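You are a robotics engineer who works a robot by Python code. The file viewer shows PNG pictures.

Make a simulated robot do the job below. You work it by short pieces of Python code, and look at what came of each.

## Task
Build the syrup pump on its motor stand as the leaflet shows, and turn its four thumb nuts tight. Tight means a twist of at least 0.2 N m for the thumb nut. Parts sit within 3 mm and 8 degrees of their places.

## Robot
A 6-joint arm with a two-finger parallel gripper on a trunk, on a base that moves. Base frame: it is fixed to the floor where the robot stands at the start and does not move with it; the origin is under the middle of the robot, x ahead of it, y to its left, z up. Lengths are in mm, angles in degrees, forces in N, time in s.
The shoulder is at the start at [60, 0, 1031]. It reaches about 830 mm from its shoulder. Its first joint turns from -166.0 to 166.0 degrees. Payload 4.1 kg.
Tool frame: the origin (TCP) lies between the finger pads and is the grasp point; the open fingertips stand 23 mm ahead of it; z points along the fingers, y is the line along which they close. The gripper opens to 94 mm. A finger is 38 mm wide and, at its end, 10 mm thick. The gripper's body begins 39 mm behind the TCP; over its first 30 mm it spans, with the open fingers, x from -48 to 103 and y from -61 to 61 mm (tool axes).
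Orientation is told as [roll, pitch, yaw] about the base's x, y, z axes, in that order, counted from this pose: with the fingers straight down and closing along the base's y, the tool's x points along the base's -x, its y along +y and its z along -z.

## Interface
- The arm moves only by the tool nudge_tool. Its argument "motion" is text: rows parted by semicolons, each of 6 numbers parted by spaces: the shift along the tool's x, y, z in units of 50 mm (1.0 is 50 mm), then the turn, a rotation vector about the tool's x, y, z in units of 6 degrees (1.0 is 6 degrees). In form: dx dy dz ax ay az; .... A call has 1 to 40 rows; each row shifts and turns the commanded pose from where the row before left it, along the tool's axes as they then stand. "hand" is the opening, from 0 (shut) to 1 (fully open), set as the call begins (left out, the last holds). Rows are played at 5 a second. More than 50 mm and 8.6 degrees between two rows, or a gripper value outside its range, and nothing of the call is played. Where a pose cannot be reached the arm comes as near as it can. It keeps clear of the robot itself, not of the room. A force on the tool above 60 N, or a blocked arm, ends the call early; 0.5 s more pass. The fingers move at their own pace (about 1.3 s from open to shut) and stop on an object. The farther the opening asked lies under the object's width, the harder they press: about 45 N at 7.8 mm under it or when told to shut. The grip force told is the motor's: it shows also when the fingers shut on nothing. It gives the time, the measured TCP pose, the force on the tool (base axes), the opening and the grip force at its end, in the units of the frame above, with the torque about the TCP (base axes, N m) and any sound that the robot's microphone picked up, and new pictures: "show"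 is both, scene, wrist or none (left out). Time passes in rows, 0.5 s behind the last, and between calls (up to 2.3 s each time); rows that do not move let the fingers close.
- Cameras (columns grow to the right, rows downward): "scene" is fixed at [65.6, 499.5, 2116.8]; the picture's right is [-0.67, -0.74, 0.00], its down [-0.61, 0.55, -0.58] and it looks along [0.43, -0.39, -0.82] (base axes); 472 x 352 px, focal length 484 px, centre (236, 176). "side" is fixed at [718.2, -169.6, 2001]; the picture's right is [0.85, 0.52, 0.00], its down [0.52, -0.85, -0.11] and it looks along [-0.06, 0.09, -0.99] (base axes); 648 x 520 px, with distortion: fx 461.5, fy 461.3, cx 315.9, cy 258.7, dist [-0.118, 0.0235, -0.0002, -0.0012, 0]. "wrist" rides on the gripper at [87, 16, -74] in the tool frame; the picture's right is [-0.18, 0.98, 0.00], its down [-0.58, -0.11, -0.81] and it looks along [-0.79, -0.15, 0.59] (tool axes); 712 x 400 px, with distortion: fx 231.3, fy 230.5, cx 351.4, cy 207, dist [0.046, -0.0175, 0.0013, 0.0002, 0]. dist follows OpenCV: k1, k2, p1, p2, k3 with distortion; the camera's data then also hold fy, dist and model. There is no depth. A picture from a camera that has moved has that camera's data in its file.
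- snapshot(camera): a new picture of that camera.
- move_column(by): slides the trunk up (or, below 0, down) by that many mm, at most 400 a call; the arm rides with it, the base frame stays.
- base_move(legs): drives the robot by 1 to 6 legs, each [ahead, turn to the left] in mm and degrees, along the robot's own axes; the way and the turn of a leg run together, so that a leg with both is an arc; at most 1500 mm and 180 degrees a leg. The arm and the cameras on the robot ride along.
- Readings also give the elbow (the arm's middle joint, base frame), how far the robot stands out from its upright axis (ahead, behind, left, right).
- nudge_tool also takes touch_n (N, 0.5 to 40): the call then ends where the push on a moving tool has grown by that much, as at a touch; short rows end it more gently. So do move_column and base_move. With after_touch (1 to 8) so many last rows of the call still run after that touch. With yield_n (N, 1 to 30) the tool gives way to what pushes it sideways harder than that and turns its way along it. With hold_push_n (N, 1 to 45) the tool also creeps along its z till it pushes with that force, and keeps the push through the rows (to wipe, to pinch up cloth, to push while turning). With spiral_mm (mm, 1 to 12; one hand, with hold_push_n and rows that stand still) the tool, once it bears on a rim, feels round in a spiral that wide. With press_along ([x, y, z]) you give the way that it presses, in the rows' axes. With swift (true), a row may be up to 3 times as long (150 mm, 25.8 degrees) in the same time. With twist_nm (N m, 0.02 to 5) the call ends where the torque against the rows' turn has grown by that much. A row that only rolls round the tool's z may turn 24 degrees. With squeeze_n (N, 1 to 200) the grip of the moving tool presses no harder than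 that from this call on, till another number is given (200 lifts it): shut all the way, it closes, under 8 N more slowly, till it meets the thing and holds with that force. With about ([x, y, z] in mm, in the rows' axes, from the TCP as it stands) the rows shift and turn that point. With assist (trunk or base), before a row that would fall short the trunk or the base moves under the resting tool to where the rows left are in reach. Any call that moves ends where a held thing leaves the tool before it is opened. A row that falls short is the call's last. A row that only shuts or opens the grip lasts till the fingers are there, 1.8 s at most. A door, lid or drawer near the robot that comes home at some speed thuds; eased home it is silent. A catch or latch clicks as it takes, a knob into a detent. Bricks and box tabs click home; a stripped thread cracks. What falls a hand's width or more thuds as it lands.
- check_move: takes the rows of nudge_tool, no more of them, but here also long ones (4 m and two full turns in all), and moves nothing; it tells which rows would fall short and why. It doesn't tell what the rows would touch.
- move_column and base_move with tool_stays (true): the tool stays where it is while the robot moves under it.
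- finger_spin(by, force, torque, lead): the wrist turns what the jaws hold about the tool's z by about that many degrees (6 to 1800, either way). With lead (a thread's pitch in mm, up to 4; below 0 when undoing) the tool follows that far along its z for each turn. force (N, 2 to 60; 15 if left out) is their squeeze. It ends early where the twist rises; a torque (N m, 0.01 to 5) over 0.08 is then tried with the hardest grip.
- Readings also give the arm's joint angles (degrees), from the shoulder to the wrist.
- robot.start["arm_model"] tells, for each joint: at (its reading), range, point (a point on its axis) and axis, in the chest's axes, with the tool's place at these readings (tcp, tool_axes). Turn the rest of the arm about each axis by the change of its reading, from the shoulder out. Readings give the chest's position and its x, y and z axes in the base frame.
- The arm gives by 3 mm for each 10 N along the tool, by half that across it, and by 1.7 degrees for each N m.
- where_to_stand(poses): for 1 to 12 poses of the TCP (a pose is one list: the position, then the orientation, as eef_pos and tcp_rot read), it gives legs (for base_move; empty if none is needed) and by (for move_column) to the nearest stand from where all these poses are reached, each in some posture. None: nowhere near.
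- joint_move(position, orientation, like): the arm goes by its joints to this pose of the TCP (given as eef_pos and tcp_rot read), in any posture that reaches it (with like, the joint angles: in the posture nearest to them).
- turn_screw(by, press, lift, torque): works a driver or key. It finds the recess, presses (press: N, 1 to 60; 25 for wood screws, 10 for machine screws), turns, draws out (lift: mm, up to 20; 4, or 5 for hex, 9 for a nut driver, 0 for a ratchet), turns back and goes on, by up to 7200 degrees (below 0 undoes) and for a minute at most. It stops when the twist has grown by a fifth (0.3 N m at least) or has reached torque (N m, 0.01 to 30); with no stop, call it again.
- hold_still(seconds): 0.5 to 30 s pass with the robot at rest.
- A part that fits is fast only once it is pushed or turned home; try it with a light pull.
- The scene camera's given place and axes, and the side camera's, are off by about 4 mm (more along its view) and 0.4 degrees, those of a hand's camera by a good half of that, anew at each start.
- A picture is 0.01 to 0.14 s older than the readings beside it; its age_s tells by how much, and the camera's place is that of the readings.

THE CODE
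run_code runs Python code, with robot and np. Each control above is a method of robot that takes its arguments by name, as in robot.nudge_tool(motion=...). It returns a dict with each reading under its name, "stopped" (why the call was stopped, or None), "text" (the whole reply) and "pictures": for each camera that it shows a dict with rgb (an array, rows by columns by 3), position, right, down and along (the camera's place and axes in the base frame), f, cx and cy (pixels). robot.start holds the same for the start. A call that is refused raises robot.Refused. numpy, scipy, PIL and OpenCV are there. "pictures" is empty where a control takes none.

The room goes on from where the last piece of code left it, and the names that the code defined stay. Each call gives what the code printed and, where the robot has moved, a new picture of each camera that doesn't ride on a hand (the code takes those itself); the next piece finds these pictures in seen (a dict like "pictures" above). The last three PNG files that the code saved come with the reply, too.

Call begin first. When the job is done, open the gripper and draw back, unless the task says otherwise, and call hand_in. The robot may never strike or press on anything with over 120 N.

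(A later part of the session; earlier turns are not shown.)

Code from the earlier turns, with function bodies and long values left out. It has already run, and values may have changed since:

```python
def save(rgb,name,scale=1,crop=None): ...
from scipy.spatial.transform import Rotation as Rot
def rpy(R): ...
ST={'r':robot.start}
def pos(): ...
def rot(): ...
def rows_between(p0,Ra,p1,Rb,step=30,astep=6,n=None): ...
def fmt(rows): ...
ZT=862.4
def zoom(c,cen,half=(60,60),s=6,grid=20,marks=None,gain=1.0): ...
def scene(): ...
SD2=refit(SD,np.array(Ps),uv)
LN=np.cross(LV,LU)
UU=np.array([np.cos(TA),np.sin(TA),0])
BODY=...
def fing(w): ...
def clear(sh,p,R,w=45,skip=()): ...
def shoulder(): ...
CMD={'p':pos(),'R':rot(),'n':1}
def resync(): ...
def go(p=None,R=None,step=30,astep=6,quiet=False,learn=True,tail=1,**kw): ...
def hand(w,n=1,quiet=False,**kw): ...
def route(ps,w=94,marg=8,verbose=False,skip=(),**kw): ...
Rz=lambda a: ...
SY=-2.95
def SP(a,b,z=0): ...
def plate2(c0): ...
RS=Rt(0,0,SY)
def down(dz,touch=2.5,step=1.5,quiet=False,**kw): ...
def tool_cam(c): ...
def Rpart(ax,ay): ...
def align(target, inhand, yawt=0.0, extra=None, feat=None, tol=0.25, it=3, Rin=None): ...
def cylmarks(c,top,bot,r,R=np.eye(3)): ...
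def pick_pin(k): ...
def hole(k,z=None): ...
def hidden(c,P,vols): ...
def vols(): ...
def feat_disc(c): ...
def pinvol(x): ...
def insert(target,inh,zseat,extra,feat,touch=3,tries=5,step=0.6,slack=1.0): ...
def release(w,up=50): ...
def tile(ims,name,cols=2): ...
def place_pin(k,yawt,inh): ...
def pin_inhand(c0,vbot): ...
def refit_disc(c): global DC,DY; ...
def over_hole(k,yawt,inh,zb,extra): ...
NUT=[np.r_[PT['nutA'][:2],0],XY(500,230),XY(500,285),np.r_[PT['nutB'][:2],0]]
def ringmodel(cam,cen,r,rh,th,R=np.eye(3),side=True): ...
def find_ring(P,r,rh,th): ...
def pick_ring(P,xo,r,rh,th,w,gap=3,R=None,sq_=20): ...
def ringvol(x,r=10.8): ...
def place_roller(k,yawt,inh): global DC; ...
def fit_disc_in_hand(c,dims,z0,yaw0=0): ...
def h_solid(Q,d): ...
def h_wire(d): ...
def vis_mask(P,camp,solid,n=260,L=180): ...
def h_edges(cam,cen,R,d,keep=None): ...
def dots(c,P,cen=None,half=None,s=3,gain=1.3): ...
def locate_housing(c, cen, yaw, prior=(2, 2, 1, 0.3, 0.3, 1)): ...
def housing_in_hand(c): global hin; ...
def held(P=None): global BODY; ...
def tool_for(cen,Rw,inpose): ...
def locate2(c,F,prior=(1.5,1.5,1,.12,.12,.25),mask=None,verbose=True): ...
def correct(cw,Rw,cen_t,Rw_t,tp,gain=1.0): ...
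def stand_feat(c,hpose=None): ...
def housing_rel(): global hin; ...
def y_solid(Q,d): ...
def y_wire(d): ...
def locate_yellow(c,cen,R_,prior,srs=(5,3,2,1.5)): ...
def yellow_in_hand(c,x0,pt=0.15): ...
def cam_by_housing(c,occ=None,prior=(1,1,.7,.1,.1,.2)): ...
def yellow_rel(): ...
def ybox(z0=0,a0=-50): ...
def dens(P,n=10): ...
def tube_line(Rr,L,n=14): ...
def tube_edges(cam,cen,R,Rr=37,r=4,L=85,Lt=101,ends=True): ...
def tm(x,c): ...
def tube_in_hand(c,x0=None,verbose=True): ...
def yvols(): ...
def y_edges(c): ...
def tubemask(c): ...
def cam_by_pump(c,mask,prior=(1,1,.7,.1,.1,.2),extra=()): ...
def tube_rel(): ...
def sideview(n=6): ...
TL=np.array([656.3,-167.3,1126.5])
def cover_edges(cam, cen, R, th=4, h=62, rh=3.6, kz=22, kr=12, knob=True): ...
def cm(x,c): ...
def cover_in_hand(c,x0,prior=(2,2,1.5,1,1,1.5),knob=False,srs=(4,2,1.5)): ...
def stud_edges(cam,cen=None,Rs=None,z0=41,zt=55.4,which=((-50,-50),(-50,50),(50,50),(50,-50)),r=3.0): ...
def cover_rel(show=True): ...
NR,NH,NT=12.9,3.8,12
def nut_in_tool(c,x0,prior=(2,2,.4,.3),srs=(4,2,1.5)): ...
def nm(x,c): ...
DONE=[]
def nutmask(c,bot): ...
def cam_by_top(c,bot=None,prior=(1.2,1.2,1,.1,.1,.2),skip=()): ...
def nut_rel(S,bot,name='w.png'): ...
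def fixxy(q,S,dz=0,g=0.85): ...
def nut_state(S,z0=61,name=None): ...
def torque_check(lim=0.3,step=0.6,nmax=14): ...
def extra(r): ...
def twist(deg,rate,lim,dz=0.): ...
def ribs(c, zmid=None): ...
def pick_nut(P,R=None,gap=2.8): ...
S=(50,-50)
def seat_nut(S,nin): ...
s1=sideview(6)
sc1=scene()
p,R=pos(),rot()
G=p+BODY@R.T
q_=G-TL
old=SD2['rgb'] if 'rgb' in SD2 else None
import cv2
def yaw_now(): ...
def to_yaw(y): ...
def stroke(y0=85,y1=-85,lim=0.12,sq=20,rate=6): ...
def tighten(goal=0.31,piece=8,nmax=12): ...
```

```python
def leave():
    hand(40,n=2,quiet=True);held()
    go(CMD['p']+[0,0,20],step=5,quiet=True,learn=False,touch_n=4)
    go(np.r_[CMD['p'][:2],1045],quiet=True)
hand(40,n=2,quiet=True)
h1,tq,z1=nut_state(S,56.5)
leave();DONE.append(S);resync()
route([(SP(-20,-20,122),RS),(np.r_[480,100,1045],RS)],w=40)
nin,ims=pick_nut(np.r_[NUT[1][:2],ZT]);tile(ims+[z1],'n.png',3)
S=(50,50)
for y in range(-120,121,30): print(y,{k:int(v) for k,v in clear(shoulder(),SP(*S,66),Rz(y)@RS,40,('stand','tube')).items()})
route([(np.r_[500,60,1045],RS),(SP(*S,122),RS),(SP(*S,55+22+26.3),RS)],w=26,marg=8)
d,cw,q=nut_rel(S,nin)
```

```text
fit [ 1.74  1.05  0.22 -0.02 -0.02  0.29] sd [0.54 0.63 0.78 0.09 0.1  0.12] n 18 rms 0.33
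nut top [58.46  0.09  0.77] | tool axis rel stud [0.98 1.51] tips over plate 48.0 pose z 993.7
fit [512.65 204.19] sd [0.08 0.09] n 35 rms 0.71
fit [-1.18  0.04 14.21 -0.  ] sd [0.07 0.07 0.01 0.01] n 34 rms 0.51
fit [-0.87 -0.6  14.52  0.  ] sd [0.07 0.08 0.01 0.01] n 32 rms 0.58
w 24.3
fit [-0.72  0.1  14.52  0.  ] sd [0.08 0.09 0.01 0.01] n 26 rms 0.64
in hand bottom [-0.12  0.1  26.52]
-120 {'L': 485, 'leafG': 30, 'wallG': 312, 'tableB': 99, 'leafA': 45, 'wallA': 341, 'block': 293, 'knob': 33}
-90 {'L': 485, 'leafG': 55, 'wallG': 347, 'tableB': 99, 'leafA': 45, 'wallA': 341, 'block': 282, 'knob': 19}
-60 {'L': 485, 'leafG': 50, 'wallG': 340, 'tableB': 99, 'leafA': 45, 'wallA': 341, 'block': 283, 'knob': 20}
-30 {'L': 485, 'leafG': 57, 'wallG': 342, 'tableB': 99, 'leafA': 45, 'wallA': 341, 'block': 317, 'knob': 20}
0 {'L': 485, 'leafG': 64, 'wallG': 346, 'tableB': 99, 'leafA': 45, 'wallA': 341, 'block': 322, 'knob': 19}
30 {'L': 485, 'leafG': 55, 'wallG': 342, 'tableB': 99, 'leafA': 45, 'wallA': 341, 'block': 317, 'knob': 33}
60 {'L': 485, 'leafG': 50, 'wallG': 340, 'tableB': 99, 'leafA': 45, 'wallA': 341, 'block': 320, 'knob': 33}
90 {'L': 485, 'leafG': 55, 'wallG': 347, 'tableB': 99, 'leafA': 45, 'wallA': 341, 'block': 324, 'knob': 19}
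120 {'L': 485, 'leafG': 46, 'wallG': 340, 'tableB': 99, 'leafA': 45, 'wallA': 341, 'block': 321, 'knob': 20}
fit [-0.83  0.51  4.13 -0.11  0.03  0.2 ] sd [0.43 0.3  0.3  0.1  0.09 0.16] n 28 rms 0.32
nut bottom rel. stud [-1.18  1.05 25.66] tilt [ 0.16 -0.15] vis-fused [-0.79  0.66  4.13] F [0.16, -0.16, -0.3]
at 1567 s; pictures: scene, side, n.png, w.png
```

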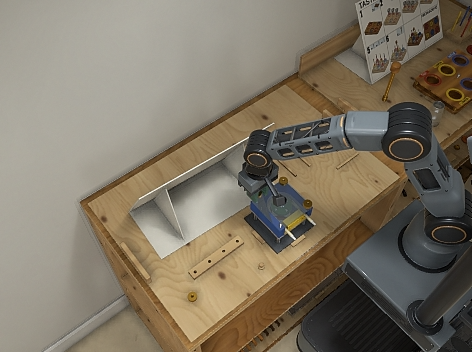

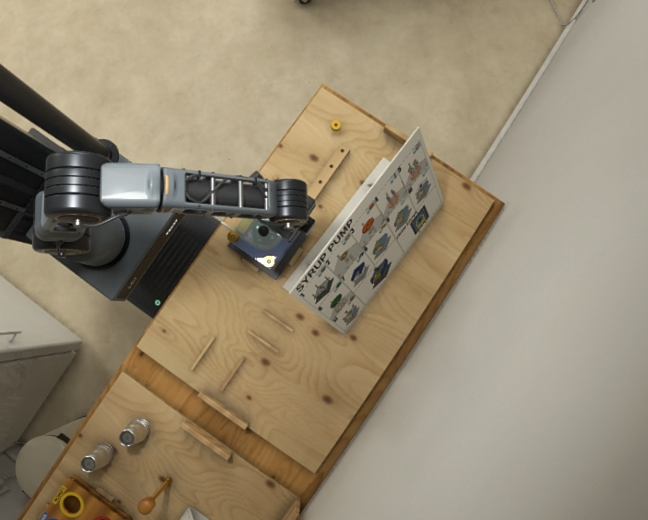

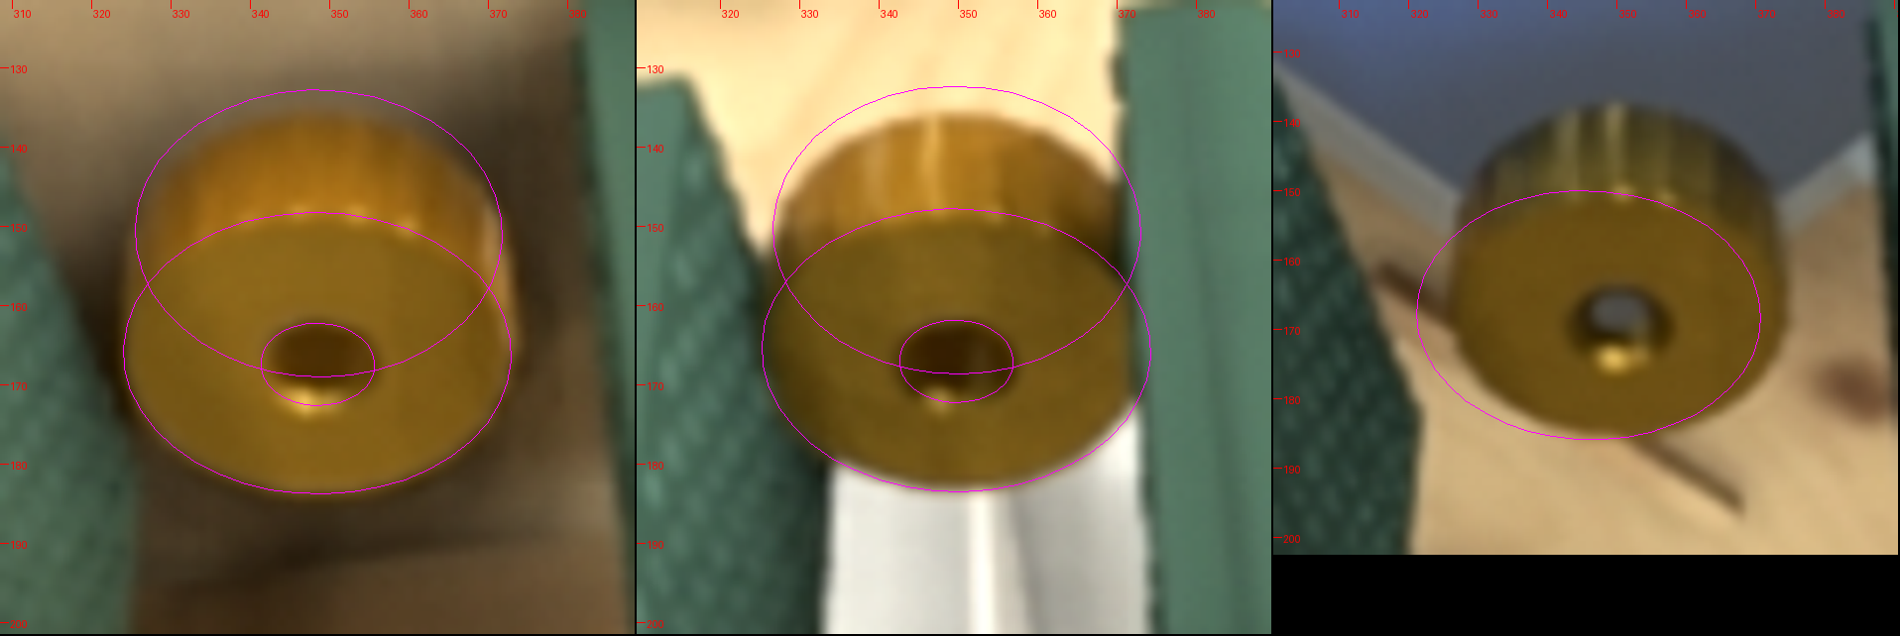

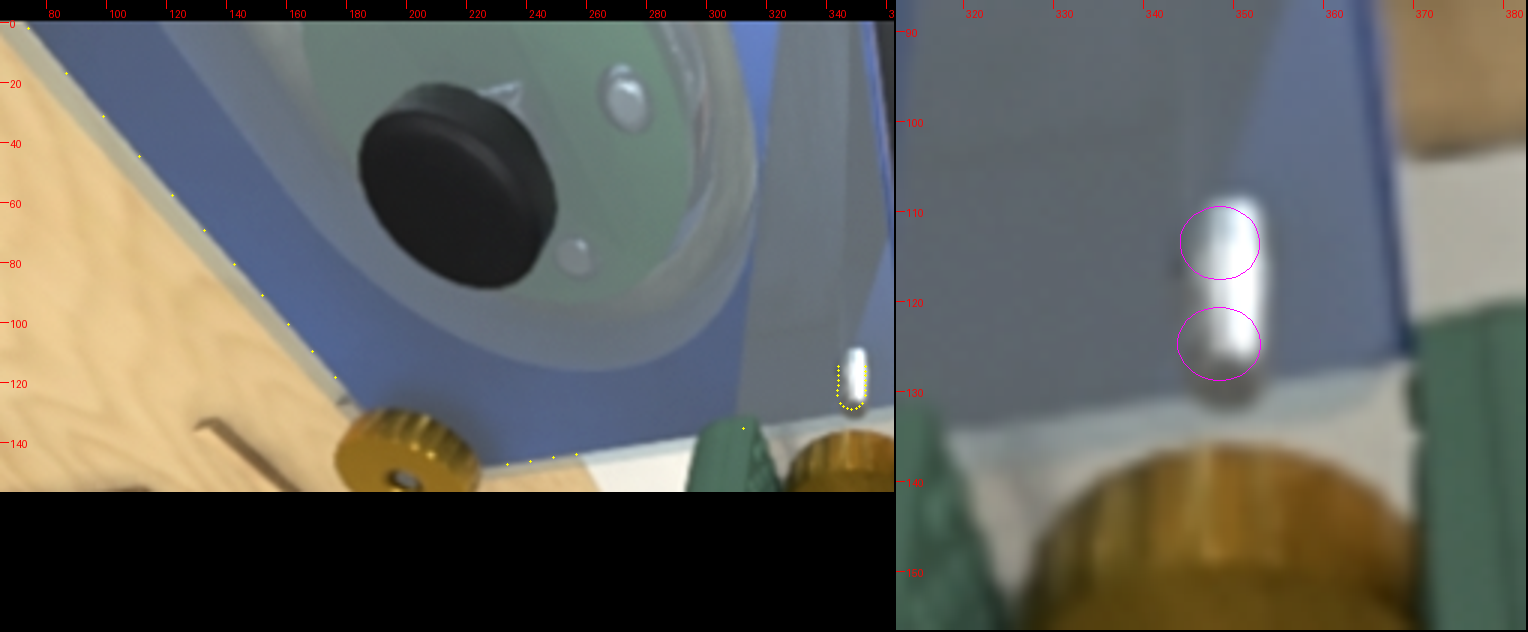

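```python
to_yaw(-70)
d,cw,q=nut_rel(S,nin)
```

```text
fit [-0.73  0.69  0.18  0.04 -0.06  0.14] sd [0.24 0.21 0.21 0.07 0.08 0.06] n 140 rms 0.80
nut bottom rel. stud [-0.99  0.63 21.43] tilt [-0.1  -0.09] vis-fused [-0.45  0.77  0.13] F [-0.29, 0.11, -0.73]
at 1570 s; pictures: scene, side, w.png
```

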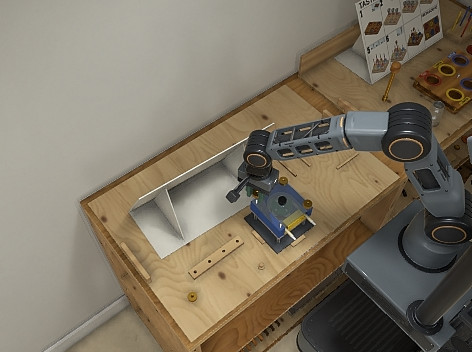

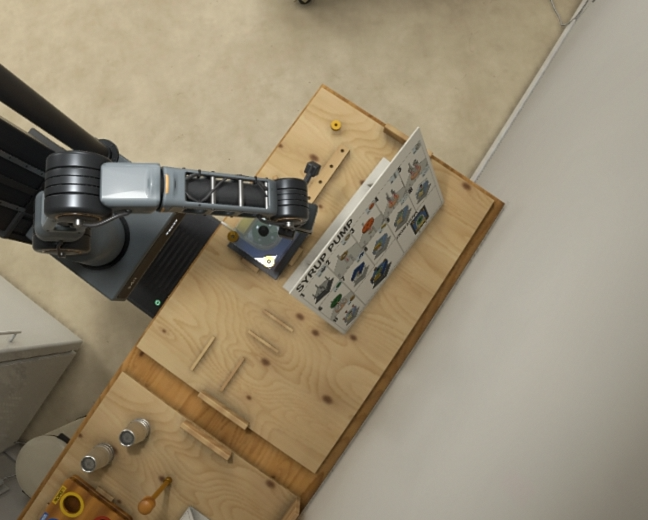

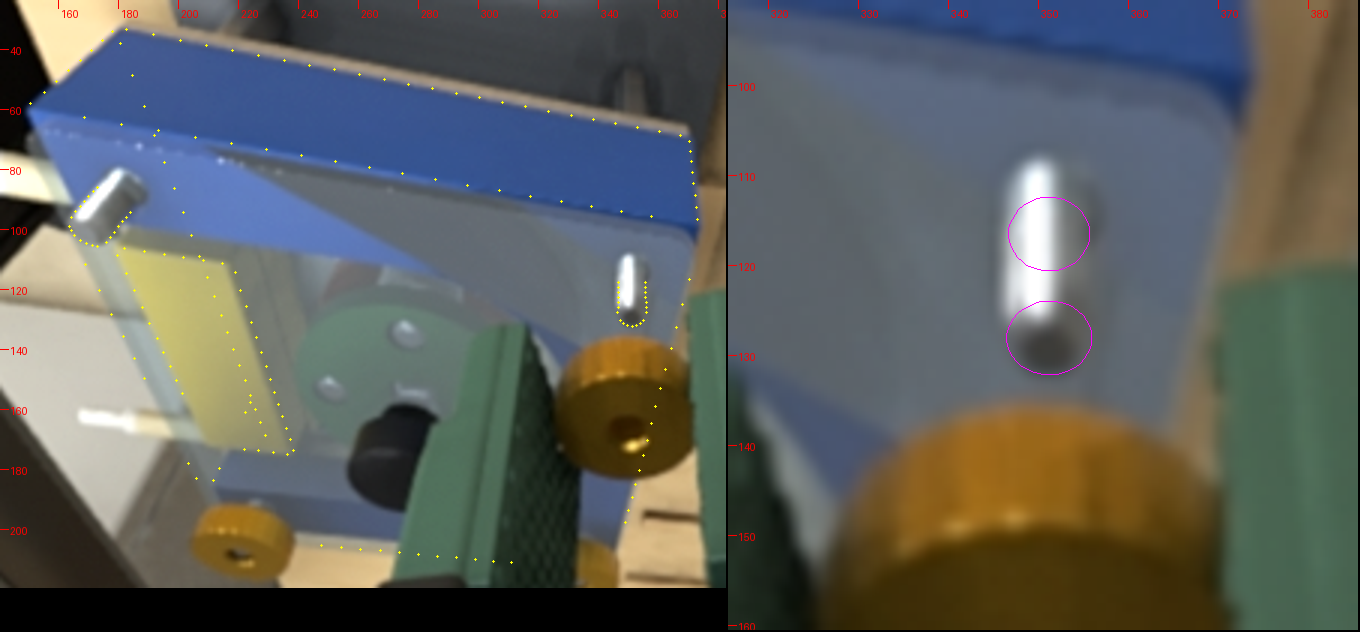

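```python
q=seat_nut(S,nin)
```

```text
fit [-0.66  0.5   0.02  0.07 -0.    0.12] sd [0.24 0.21 0.21 0.07 0.08 0.06] n 141 rms 0.82
nut bottom rel. stud [-1.02  0.48 21.22] tilt [-0.07 -0.04] vis-fused [-0.47  0.6  -0.08] F [0.16, -0.27, -0.38]
fit [-1.14  0.17 -0.75  0.12  0.03  0.25] sd [0.25 0.18 0.17 0.06 0.07 0.06] n 131 rms 0.82
nut bottom rel. stud [-1.38 -0.24 11.43] tilt [ 0.04 -0.07] vis-fused [-0.81  0.36 -0.93] F [0.29, 0.55, -0.01]
fit [-0.98 -0.4  -0.8   0.15 -0.    0.21] sd [0.24 0.17 0.16 0.06 0.07 0.06] n 127 rms 0.76
nut bottom rel. stud [0.12 0.17 4.34] tilt [-0.01 -0.06] vis-fused [-0.67 -0.18 -1.03] F [0.33, 0.13, -0.48]
down TOUCH  z 1005.6 tip over plate 60.0 F [-0.5, -0.2, 0.1] M [-0.04, 0.0, 0.0] w 24.3 []
fit [-1.45 -0.53 -1.48  0.14 -0.02  0.25] sd [0.24 0.16 0.17 0.06 0.07 0.06] n 124 rms 0.77
nut bottom rel. stud [-0.25  0.33 -0.31] tilt [ 0.04 -0.05] vis-fused [-1.05 -0.31 -1.68] F [-0.08, -1.04, -0.05]
at 1576 s; pictures: scene, side, w.png
```

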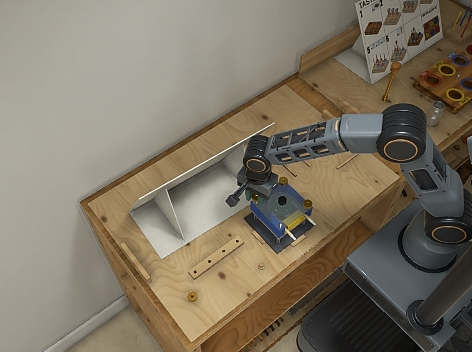

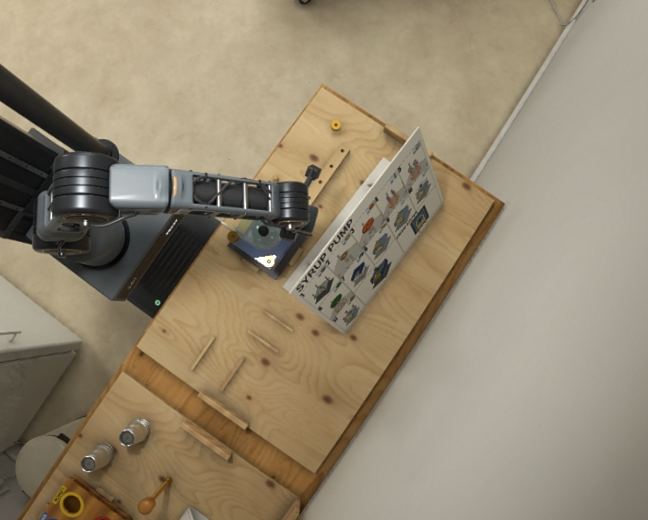

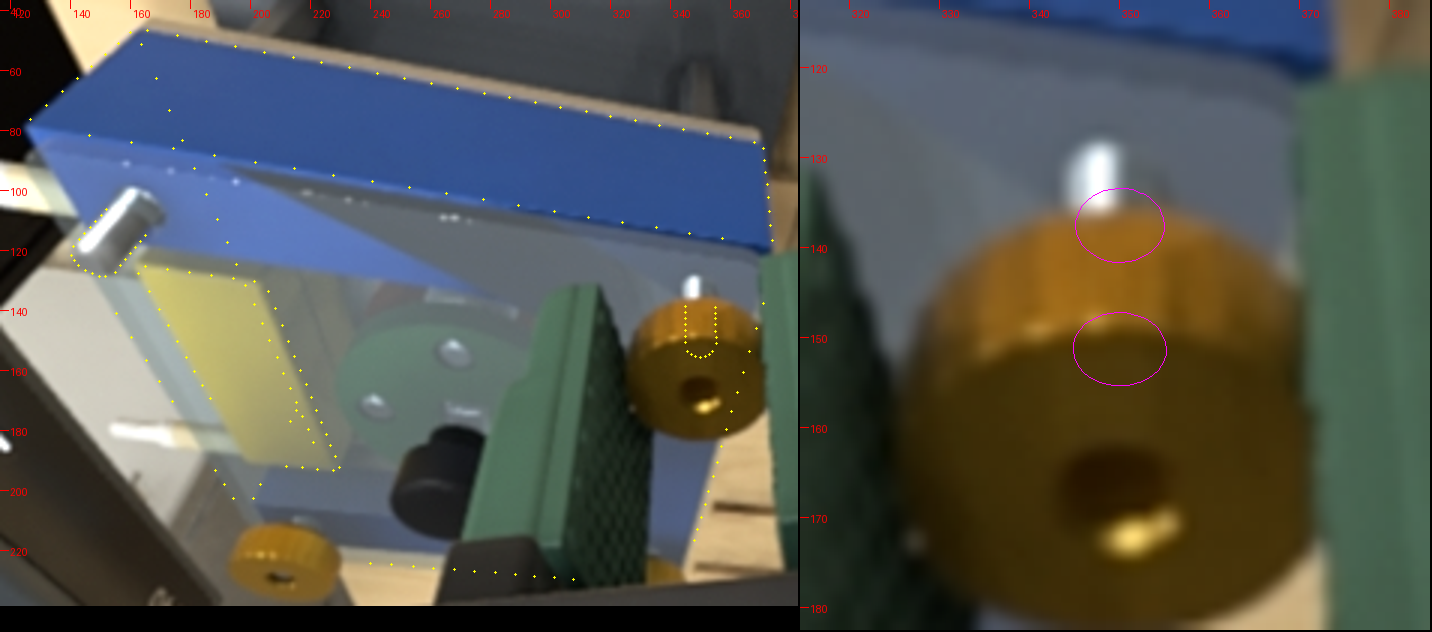

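```python
go(CMD['p']+Rz(SY)@[-0.25,-0.9,0],quiet=True,learn=False)
r=down(10,touch=2.5,step=0.6)
d,cw,q=nut_rel(S,nin)
```

```text
down TOUCH  z 998.0 tip over plate 52.4 F [0.3, -1.2, -0.2] M [-0.04, 0.03, 0.0] w 24.3 []
fit [-1.67 -0.26 -0.66  0.17  0.06  0.27] sd [0.23 0.16 0.15 0.06 0.07 0.06] n 122 rms 0.72
nut bottom rel. stud [-0.5  -0.64 -7.12] tilt [0.04 0.02] vis-fused [-1.34  0.01 -0.92] F [-0.26, -0.49, 0.51]
at 1580 s; pictures: scene, side, w.png
```

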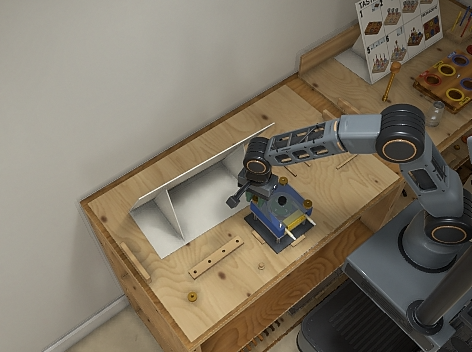

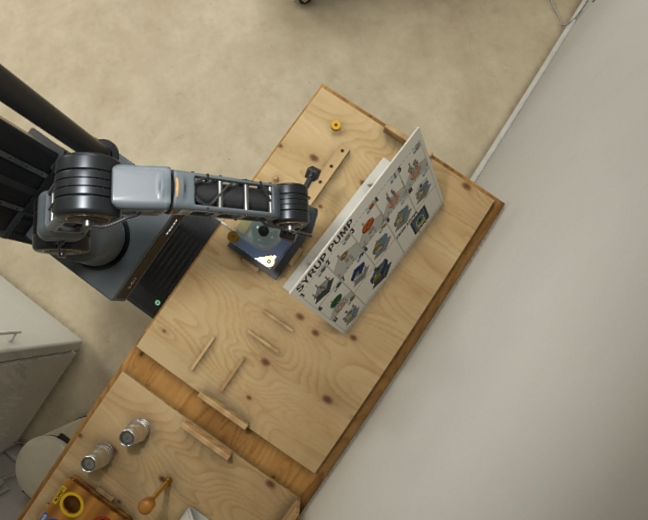

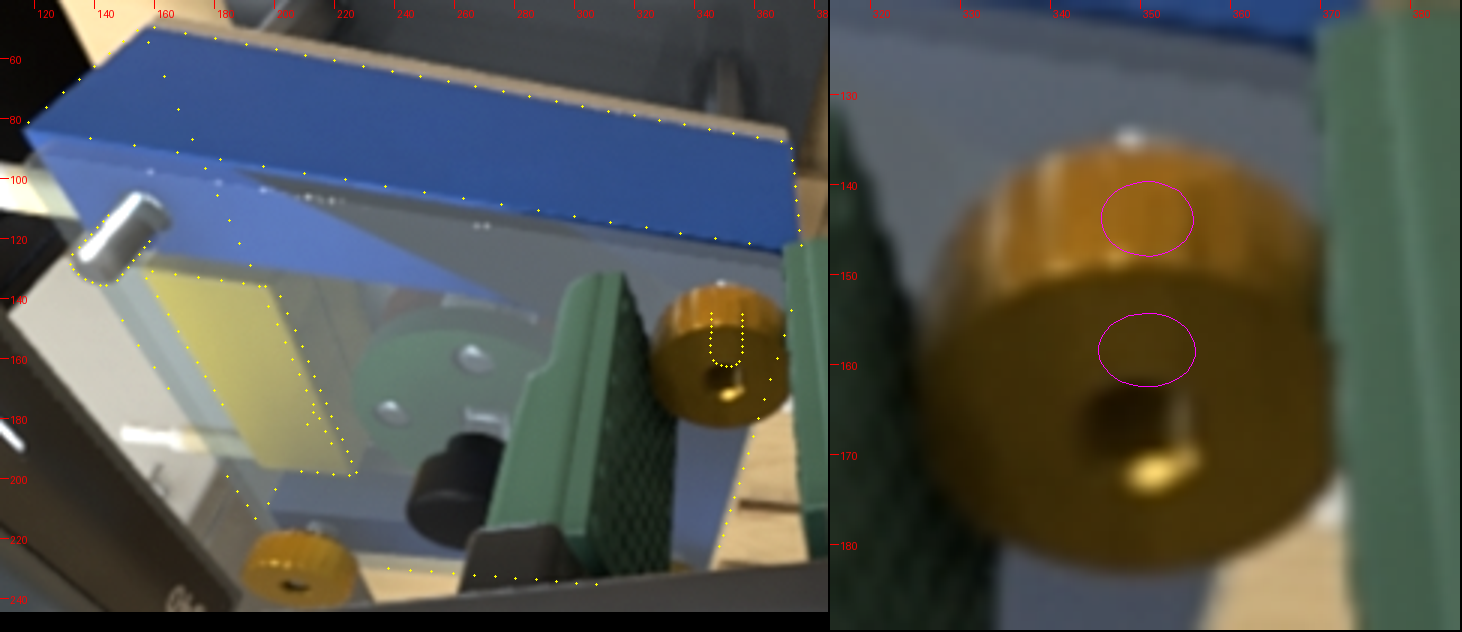

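```python
go(CMD['p']+[0,0,-0.3],quiet=True,learn=False,tail=2);held()
tot=0
for k in range(11):
    y0=ST['r']['joint angles'][6]
    r=stroke()
    if r['stopped'] or abs(r['wrist_force'][2])>8: break
print(k,yaw_now(),pos())
```

```text
grip F [-0.95, -0.9, 0.1] w 25.0 turned 169.6 M [-0.02, 0.01, 0.03] F [-0.7, 3.4, 0.8] []
 grip F [-0.05, 0.1, 0.21] w 25.0 turned 170.7 M [0.01, -0.04, 0.03] F [1.9, 2.6, -1.0] []
 grip F [-0.11, -0.24, 0.17] w 24.9 turned 170.1 M [0.02, -0.02, 0.02] F [-0.6, 3.4, -0.4] []
 grip F [0.24, -0.19, 0.18] w 25.1 turned 170.1 M [-0.01, 0.04, 0.02] F [-2.4, 0.6, 0.1] []
 grip F [-0.27, -0.31, 0.21] w 25.6 turned 170.0 M [0.0, -0.01, 0.0] F [0.2, 0.0, -0.3] []
 grip F [0.28, -0.34, 0.23] w 25.3 turned 170.0 M [0.02, -0.01, -0.06] F [-1.1, -0.7, -3.1] []
 grip F [1.1, 0.38, -0.11] w 24.8 turned 169.7 M [0.03, -0.02, 0.05] F [-0.5, -1.1, -0.8] []
 grip F [-0.27, 0.05, 0.27] w 24.8 turned 170.5 M [0.0, 0.05, 0.01] F [-1.3, 3.3, -0.3] []
 grip F [-0.03, -0.25, 0.13] w 24.8 turned 64.9 M [0.05, 0.01, -0.13] F [-0.1, -0.2, 0.0] ['stopped in row 12: the torque grew by the amount asked; the commanded pose is now the measured one']
8 20.099999999999994 [575.4 -31.4 997.4]
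at 1709 s; pictures: scene, side
```

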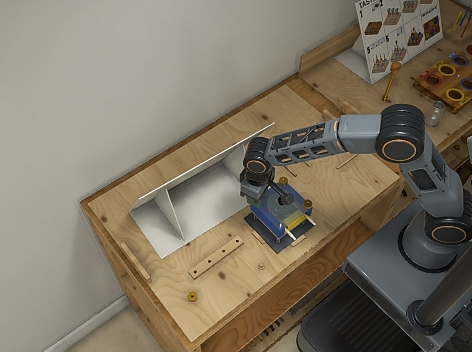

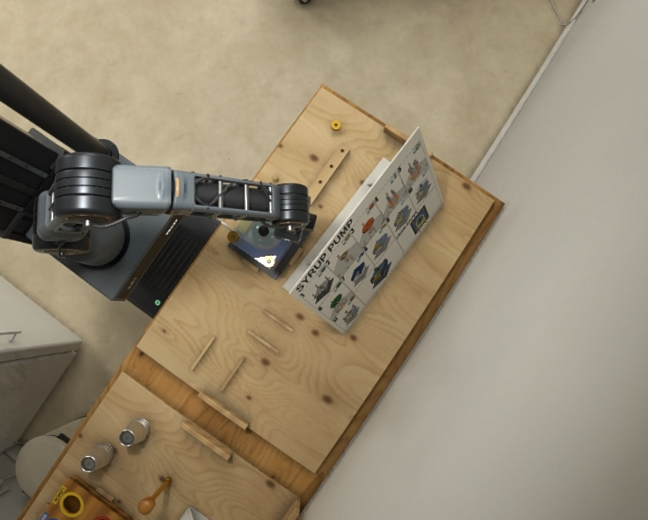

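```python
hand(35,n=1,quiet=True);to_yaw(-60)
h1,tq,z1=nut_state(S,56.5,'w.png')
CMD['p']=pos()
go(CMD['p']+[0,0,-(tq[2]-5-47)],quiet=True,learn=False,touch_n=3)
to_yaw(70)
hand(0,n=3,squeeze_n=200)
ms=tighten(0.33,10,13)
```

```text
fit [ 0.03  0.13 -1.08  0.05  0.03  0.29] sd [0.2  0.14 0.14 0.05 0.06 0.05] n 109 rms 0.66
nut top [55.26  0.1  -1.78] | tool axis rel stud [-0.32 -0.73] tips over plate 50.7 pose z 997.2
t 1719.7 pos [576.0, -30.9, 994.3] rot [-0.2, 0.0, 67.2] F [0.2, -1.2, 0.5] M [-0.04, 0.0, -0.05] w 24.5 g 45.2 | stop: None ['mean force: [0.14, 0.04, 0.41]', "joints allow a turn about the tool's z of: [200.0, -140.0]"]
turned 10.2 M [0.01, 0.01, 0.09] F [0.0, -0.7, 0.5] []
turned 9.7 M [0.01, 0.0, 0.16] F [0.1, -0.2, -0.4] []
turned 10.1 M [0.02, -0.03, 0.19] F [-0.8, 1.5, 0.4] []
turned 9.8 M [0.01, 0.04, 0.23] F [-0.1, -0.5, 0.3] []
turned 9.7 M [0.02, 0.05, 0.24] F [-0.4, -0.2, 0.9] []
turned 10.0 M [-0.04, 0.02, 0.24] F [-0.1, -0.2, -0.1] []
turned 10.2 M [0.02, -0.05, 0.27] F [-0.1, -1.3, 0.2] []
turned 9.7 M [0.04, -0.01, 0.37] F [-0.1, -0.8, 0.7] []
turned 9.7 M [0.04, -0.03, 0.36] F [0.2, 3.2, -0.4] []
at 1758 s; pictures: scene, side, w.png
```

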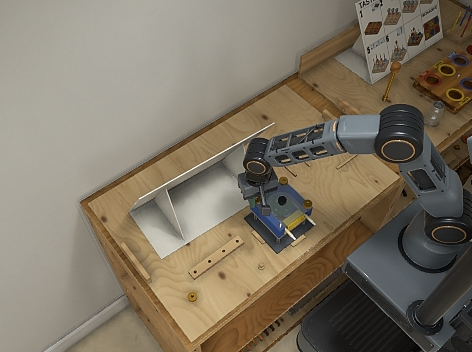

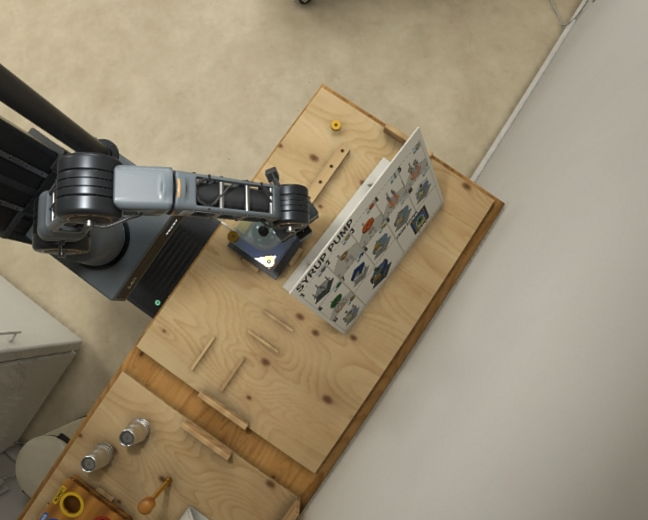

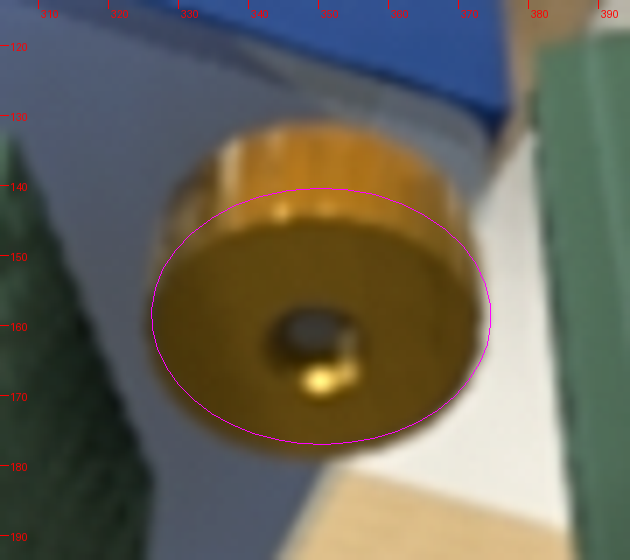

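```python
leave();DONE.append(S);resync()
n4=np.array([515,259.3,ZT]);sh=np.array(shoulder());print(sh)
az=np.degrees(np.arctan2(n4[1]-sh[1],n4[0]-sh[0]));print(az)
def Rlean(t): return Rz(az)@Rot.from_euler('y',-t,degrees=True).as_matrix()@Rz(-SY)@RS
for t in(0,6,10):
    R=Rlean(t);p=n4+[0,0,7]-R[:,2]*17
    print(t,R[:,2].round(2),{k:int(v) for k,v in clear(sh,p,R,36).items()},'finger low',((p+fing(36)@R.T)[:,2].min()-ZT).round(1))
    print(robot.check_move(motion=fmt(rows_between(CMD['p'],CMD['R'],p,R,150,20)))['text'][:300])
```

```text
[ 176.53 -296.59 1087.6 ]
58.663924461931025
0 [ 0.  0. -1.] {'L': 651, 'leafG': 179, 'wallG': 414, 'tableB': 63, 'leafA': 138, 'wallA': 416, 'block': 65, 'stand': 93, 'knob': 142, 'tube': 108} finger low 1.0
every row is in reach
6 [ 0.05  0.09 -0.99] {'L': 631, 'leafG': 183, 'wallG': 417, 'tableB': 59, 'leafA': 147, 'wallA': 426, 'block': 72, 'stand': 125, 'knob': 166, 'tube': 148} finger low -1.0
every row is in reach
10 [ 0.09  0.15 -0.98] {'L': 617, 'leafG': 185, 'wallG': 419, 'tableB': 57, 'leafA': 153, 'wallA': 432, 'block': 76, 'stand': 136, 'knob': 175, 'tube': 159} finger low -2.2
every row is in reach
at 1761 s; pictures: scene, side
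```

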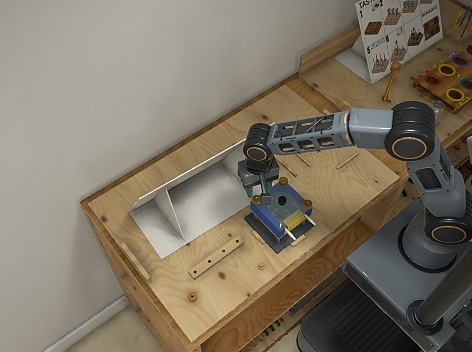

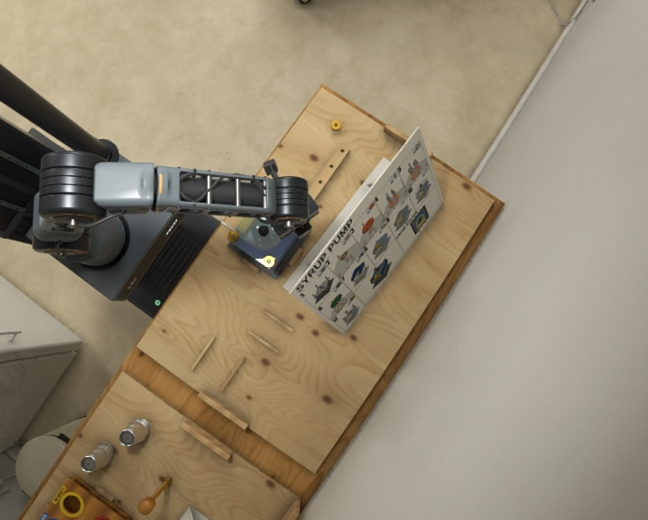

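```python
R6=Rlean(6);hand(38,quiet=True)
pg=n4+[0,0,9.8]-R6[:,2]*17
route([(np.r_[500,100,1045],RS),(np.r_[pg[:2]-[20,30],975],R6),(pg+[0,0,24],R6)],w=38,marg=8,verbose=True)
c,xy=find_ring(n4,NR,NH,NT);off=c['fp']-CMD['p'];print(xy,off)
pg=np.r_[xy,ZT+9.8]-R6[:,2]*17-off
r=go(pg,R6,step=4,touch_n=3,learn=False)
c,xy=find_ring(np.r_[xy,ZT],NR,NH,NT);print('nut in tool',c['fR'].T@(np.r_[xy,ZT+6]-c['fp']),'lowest finger point',((c['fp']+fing(36)@c['fR'].T)[:,2].min()-ZT).round(1))
save(zoom(c,(350,150),(90,60),7,gain=1.3),'w.png')
```

```text
[ 500  100 1045] [ 0.  0. -3.] {'L': 529, 'leafG': 44, 'wallG': 347, 'tableB': 221, 'leafA': 61, 'wallA': 346, 'block': 240, 'stand': 44, 'knob': 44, 'tube': 98} 
[494. 228. 975.] [ 0. -6. 59.] {'L': 597, 'leafG': 131, 'wallG': 428, 'tableB': 148, 'leafA': 143, 'wallA': 425, 'block': 130, 'stand': 99, 'knob': 148, 'tube': 132} 
[514. 258. 913.] [ 0. -6. 59.] {'L': 630, 'leafG': 157, 'wallG': 417, 'tableB': 86, 'leafA': 140, 'wallA': 426, 'block': 84, 'stand': 140, 'knob': 178, 'tube': 163} 
fit [514.27 262.08] sd [0.07 0.07] n 41 rms 0.67
[514.27 262.08] [-0.36  0.03 -0.21]
t 1769.9 pos [513.6, 260.4, 889.6] rot [0.0, -6.1, 58.6] F [0.5, 1.1, 0.4] M [-0.02, 0.01, 0.02] w 37.6 g 0.1 | stop: None ["joints allow a turn about the tool's z of: [170.0, -170.0]"]
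fit [513.92 262.48] sd [0.06 0.07] n 42 rms 0.58
nut in tool [ 0.54  0.3  21.54] lowest finger point 2.6
at 1770 s; pictures: scene, side, w.png
```

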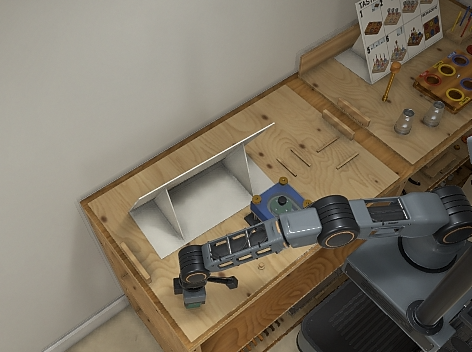

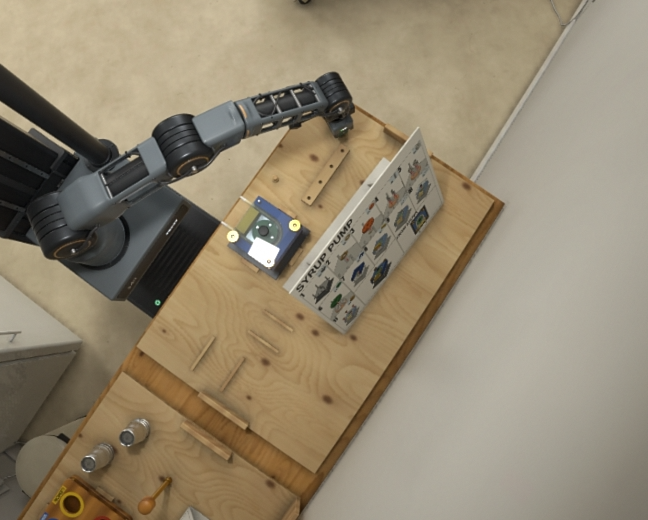

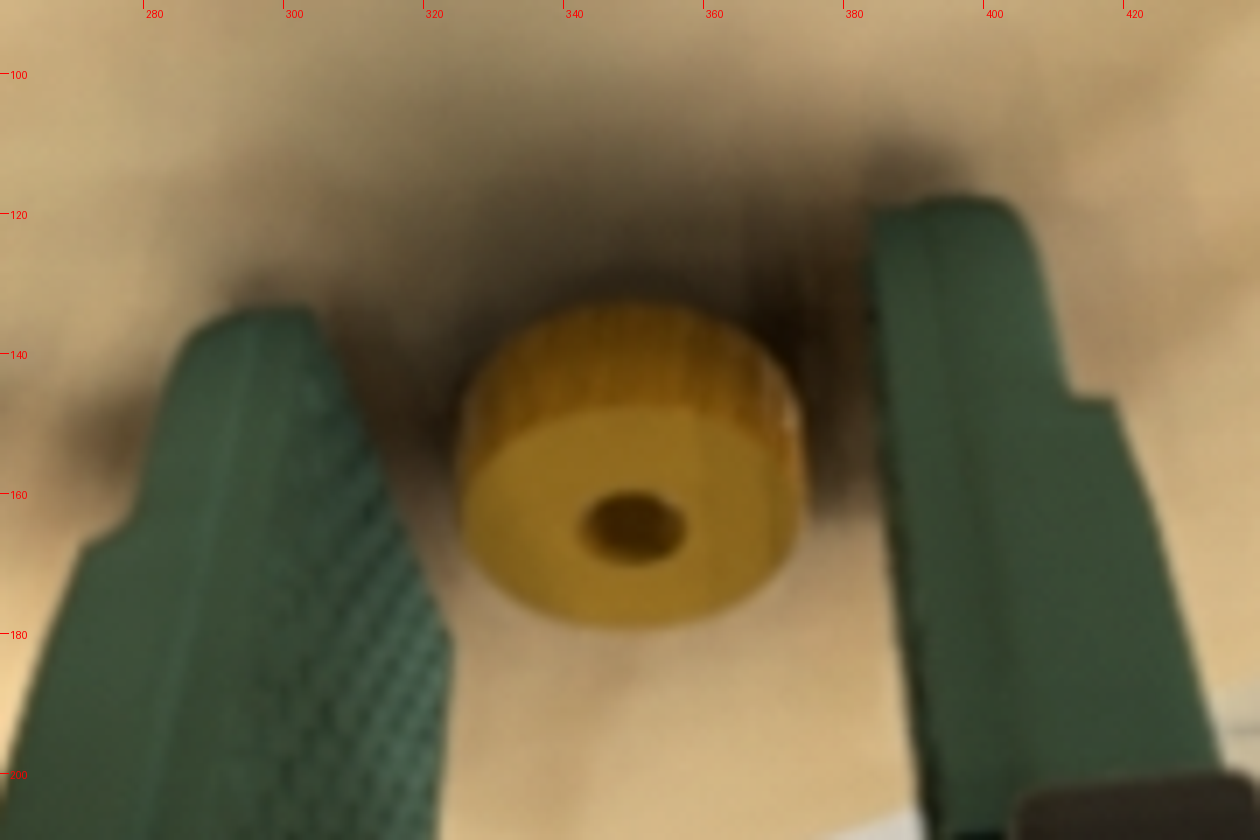

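```python
r=hand(0,n=3,squeeze_n=25);assert abs(r['gripper_width']-25)<2
z_g=CMD['p'][2]
go(CMD['p']+[0,0,12],step=4,quiet=True,learn=False)
spot=np.array([465,200,ZT]);p=np.r_[spot[:2]-R6[:2,2]*17,z_g+12]
route([(p,R6)],w=26,marg=8,step=15,learn=False)
r=down(16,touch=2.5,step=1.2)
hand(38,n=2,quiet=True)
go(CMD['p']+[0,0,25],step=8,quiet=True,learn=False);go(np.r_[CMD['p'][:2],960],RS,quiet=True)
nin,ims=pick_nut(spot);tile(ims,'n.png')
S=(-50,50)
route([(SP(*S,122),RS),(SP(*S,55+22+26.3),RS)],w=26,marg=8)
d,cw,q=nut_rel(S,nin)
```

```text
t 1771.9 pos [513.4, 260.2, 889.4] rot [0.0, -6.1, 58.6] F [0.6, -0.9, 1.1] M [-0.03, 0.02, -0.01] w 24.9 g 21.7 | stop: None ['mean force: [0.16, -0.22, 0.24]', "joints allow a turn about the tool's z of: [170.0, -170.0]"]
down TOUCH  z 890.2 tip over plate -55.4 F [0.1, -0.4, 1.0] M [0.05, -0.01, 0.02] w 24.9 []
fit [464.82 198.24] sd [0.08 0.08] n 38 rms 0.75
fit [ 0.29 -0.69 13.78  0.  ] sd [0.07 0.08 0.01 0.01] n 31 rms 0.57
fit [-0.59 -0.22 13.89 -0.  ] sd [0.07 0.08 0.01 0.01] n 34 rms 0.63
w 25.2
fit [-0.67  0.15 13.89  0.  ] sd [0.07 0.09 0.01 0.01] n 30 rms 0.71
in hand bottom [-0.06  0.15 25.89]
fit [ 0.36 -0.77 -0.58  0.    0.13 -0.21] sd [0.31 0.29 0.27 0.09 0.09 0.1 ] n 82 rms 0.85
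nut bottom rel. stud [-0.4  -0.9  20.41] tilt [ 0.1  -0.11] vis-fused [ 0.12 -1.06 -0.77] F [-0.04, 0.1, -0.64]
at 1796 s; pictures: scene, side, n.png, w.png
```

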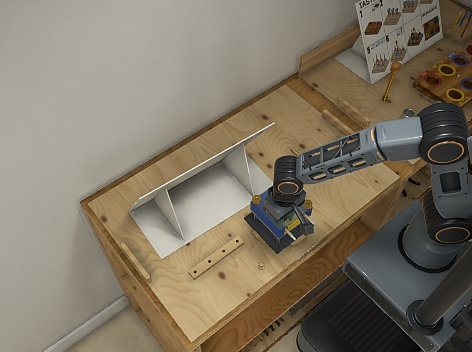

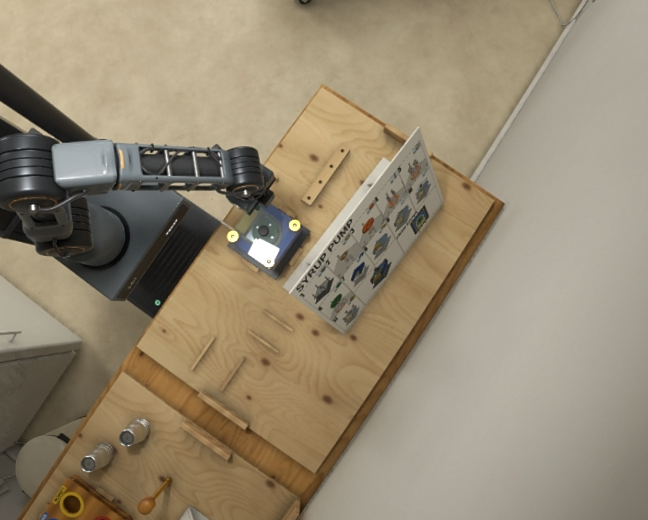

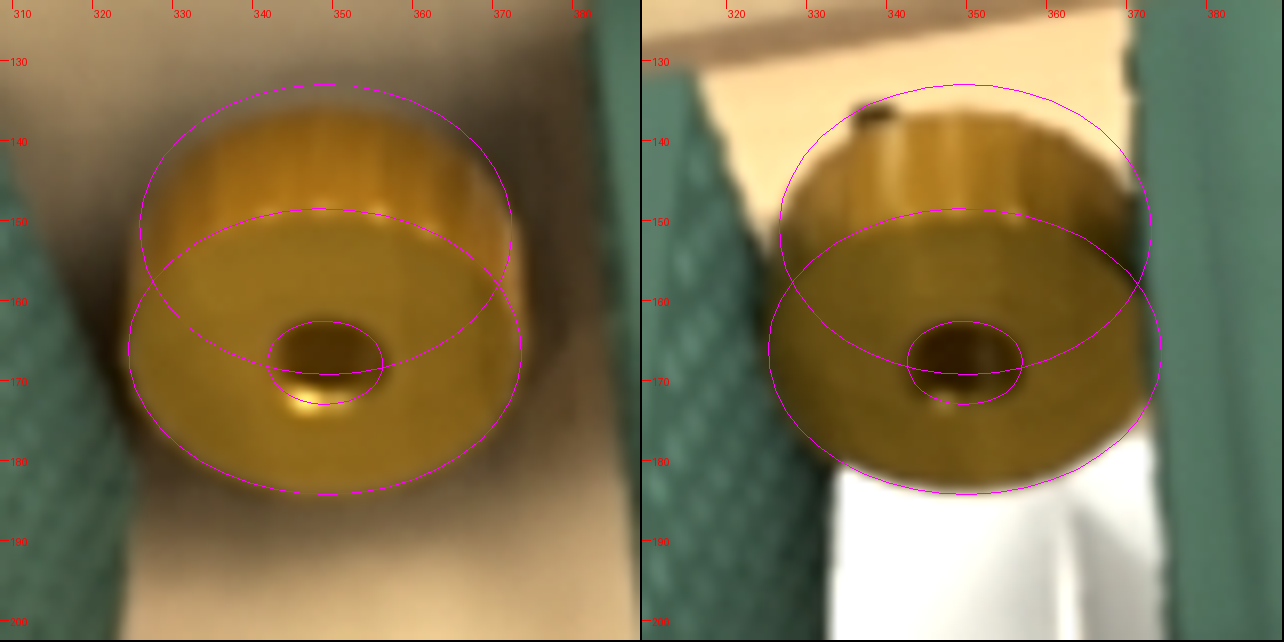

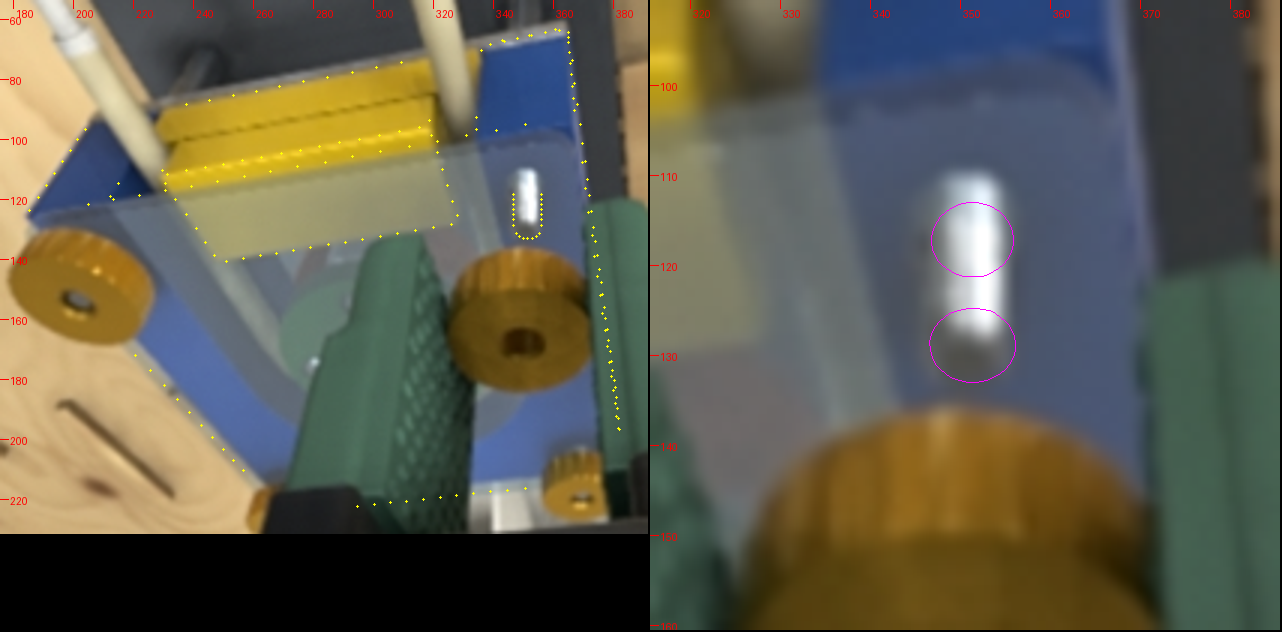

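```python
Sa=np.array(S)+[0,-0.5]
fixxy(q,Sa,-(q[2]-55.1-12),0.8)
d,cw,q=nut_rel(S,nin,None)
fixxy(q,Sa,-(q[2]-55.1-4),0.7)
for k in range(3):
    d,cw,q=nut_rel(S,nin)
    if np.linalg.norm(q[:2]-Sa)<0.55: break
    fixxy(q,Sa,0,0.6)
r=down(13,touch=2.5,step=0.6)
d,cw,q=nut_rel(S,nin)
```

```text
fit [-0.72  0.08  2.73  0.03  0.03 -0.31] sd [0.23 0.29 0.27 0.08 0.07 0.07] n 67 rms 0.79
nut bottom rel. stud [ 1.21 -0.28 16.02] tilt [ 0.1 -0.2] vis-fused [-0.87 -0.33  2.68] F [0.05, 0.25, -0.61]
fit [-0.59 -2.16 -1.65  0.01  0.13  0.4 ] sd [0.25 0.27 0.22 0.09 0.08 0.07] n 91 rms 0.95
nut bottom rel. stud [-1.51 -0.85 -0.14] tilt [ 0.07 -0.05] vis-fused [-0.62 -1.57 -1.84] F [-0.35, 0.03, -0.38]
fit [-0.27 -2.53 -2.14  0.02  0.11  0.44] sd [0.25 0.26 0.22 0.08 0.08 0.07] n 93 rms 0.96
nut bottom rel. stud [-0.79 -1.34 -0.29] tilt [ 0.08 -0.1 ] vis-fused [-0.26 -1.88 -2.31] F [-0.17, -0.54, -0.56]
fit [-0.08 -1.59 -1.33  0.03  0.14  0.39] sd [0.25 0.28 0.22 0.09 0.08 0.07] n 86 rms 0.93
nut bottom rel. stud [-0.03 -0.42 -0.79] tilt [ 0.08 -0.05] vis-fused [-0.12 -0.99 -1.55] F [0.03, 0.41, -0.53]
down TOUCH  z 1003.3 tip over plate 57.7 F [0.9, -0.7, -1.2] M [-0.01, -0.04, 0.0] w 25.2 []
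fit [-0.03 -1.74 -1.74  0.05  0.15  0.41] sd [0.24 0.26 0.22 0.08 0.08 0.07] n 87 rms 0.88
nut bottom rel. stud [ 0.51 -0.47 -2.27] tilt [ 0.11 -0.04] vis-fused [-0.08 -1.08 -1.98] F [0.48, -0.23, 0.01]
at 1803 s; pictures: scene, side, w.png
```

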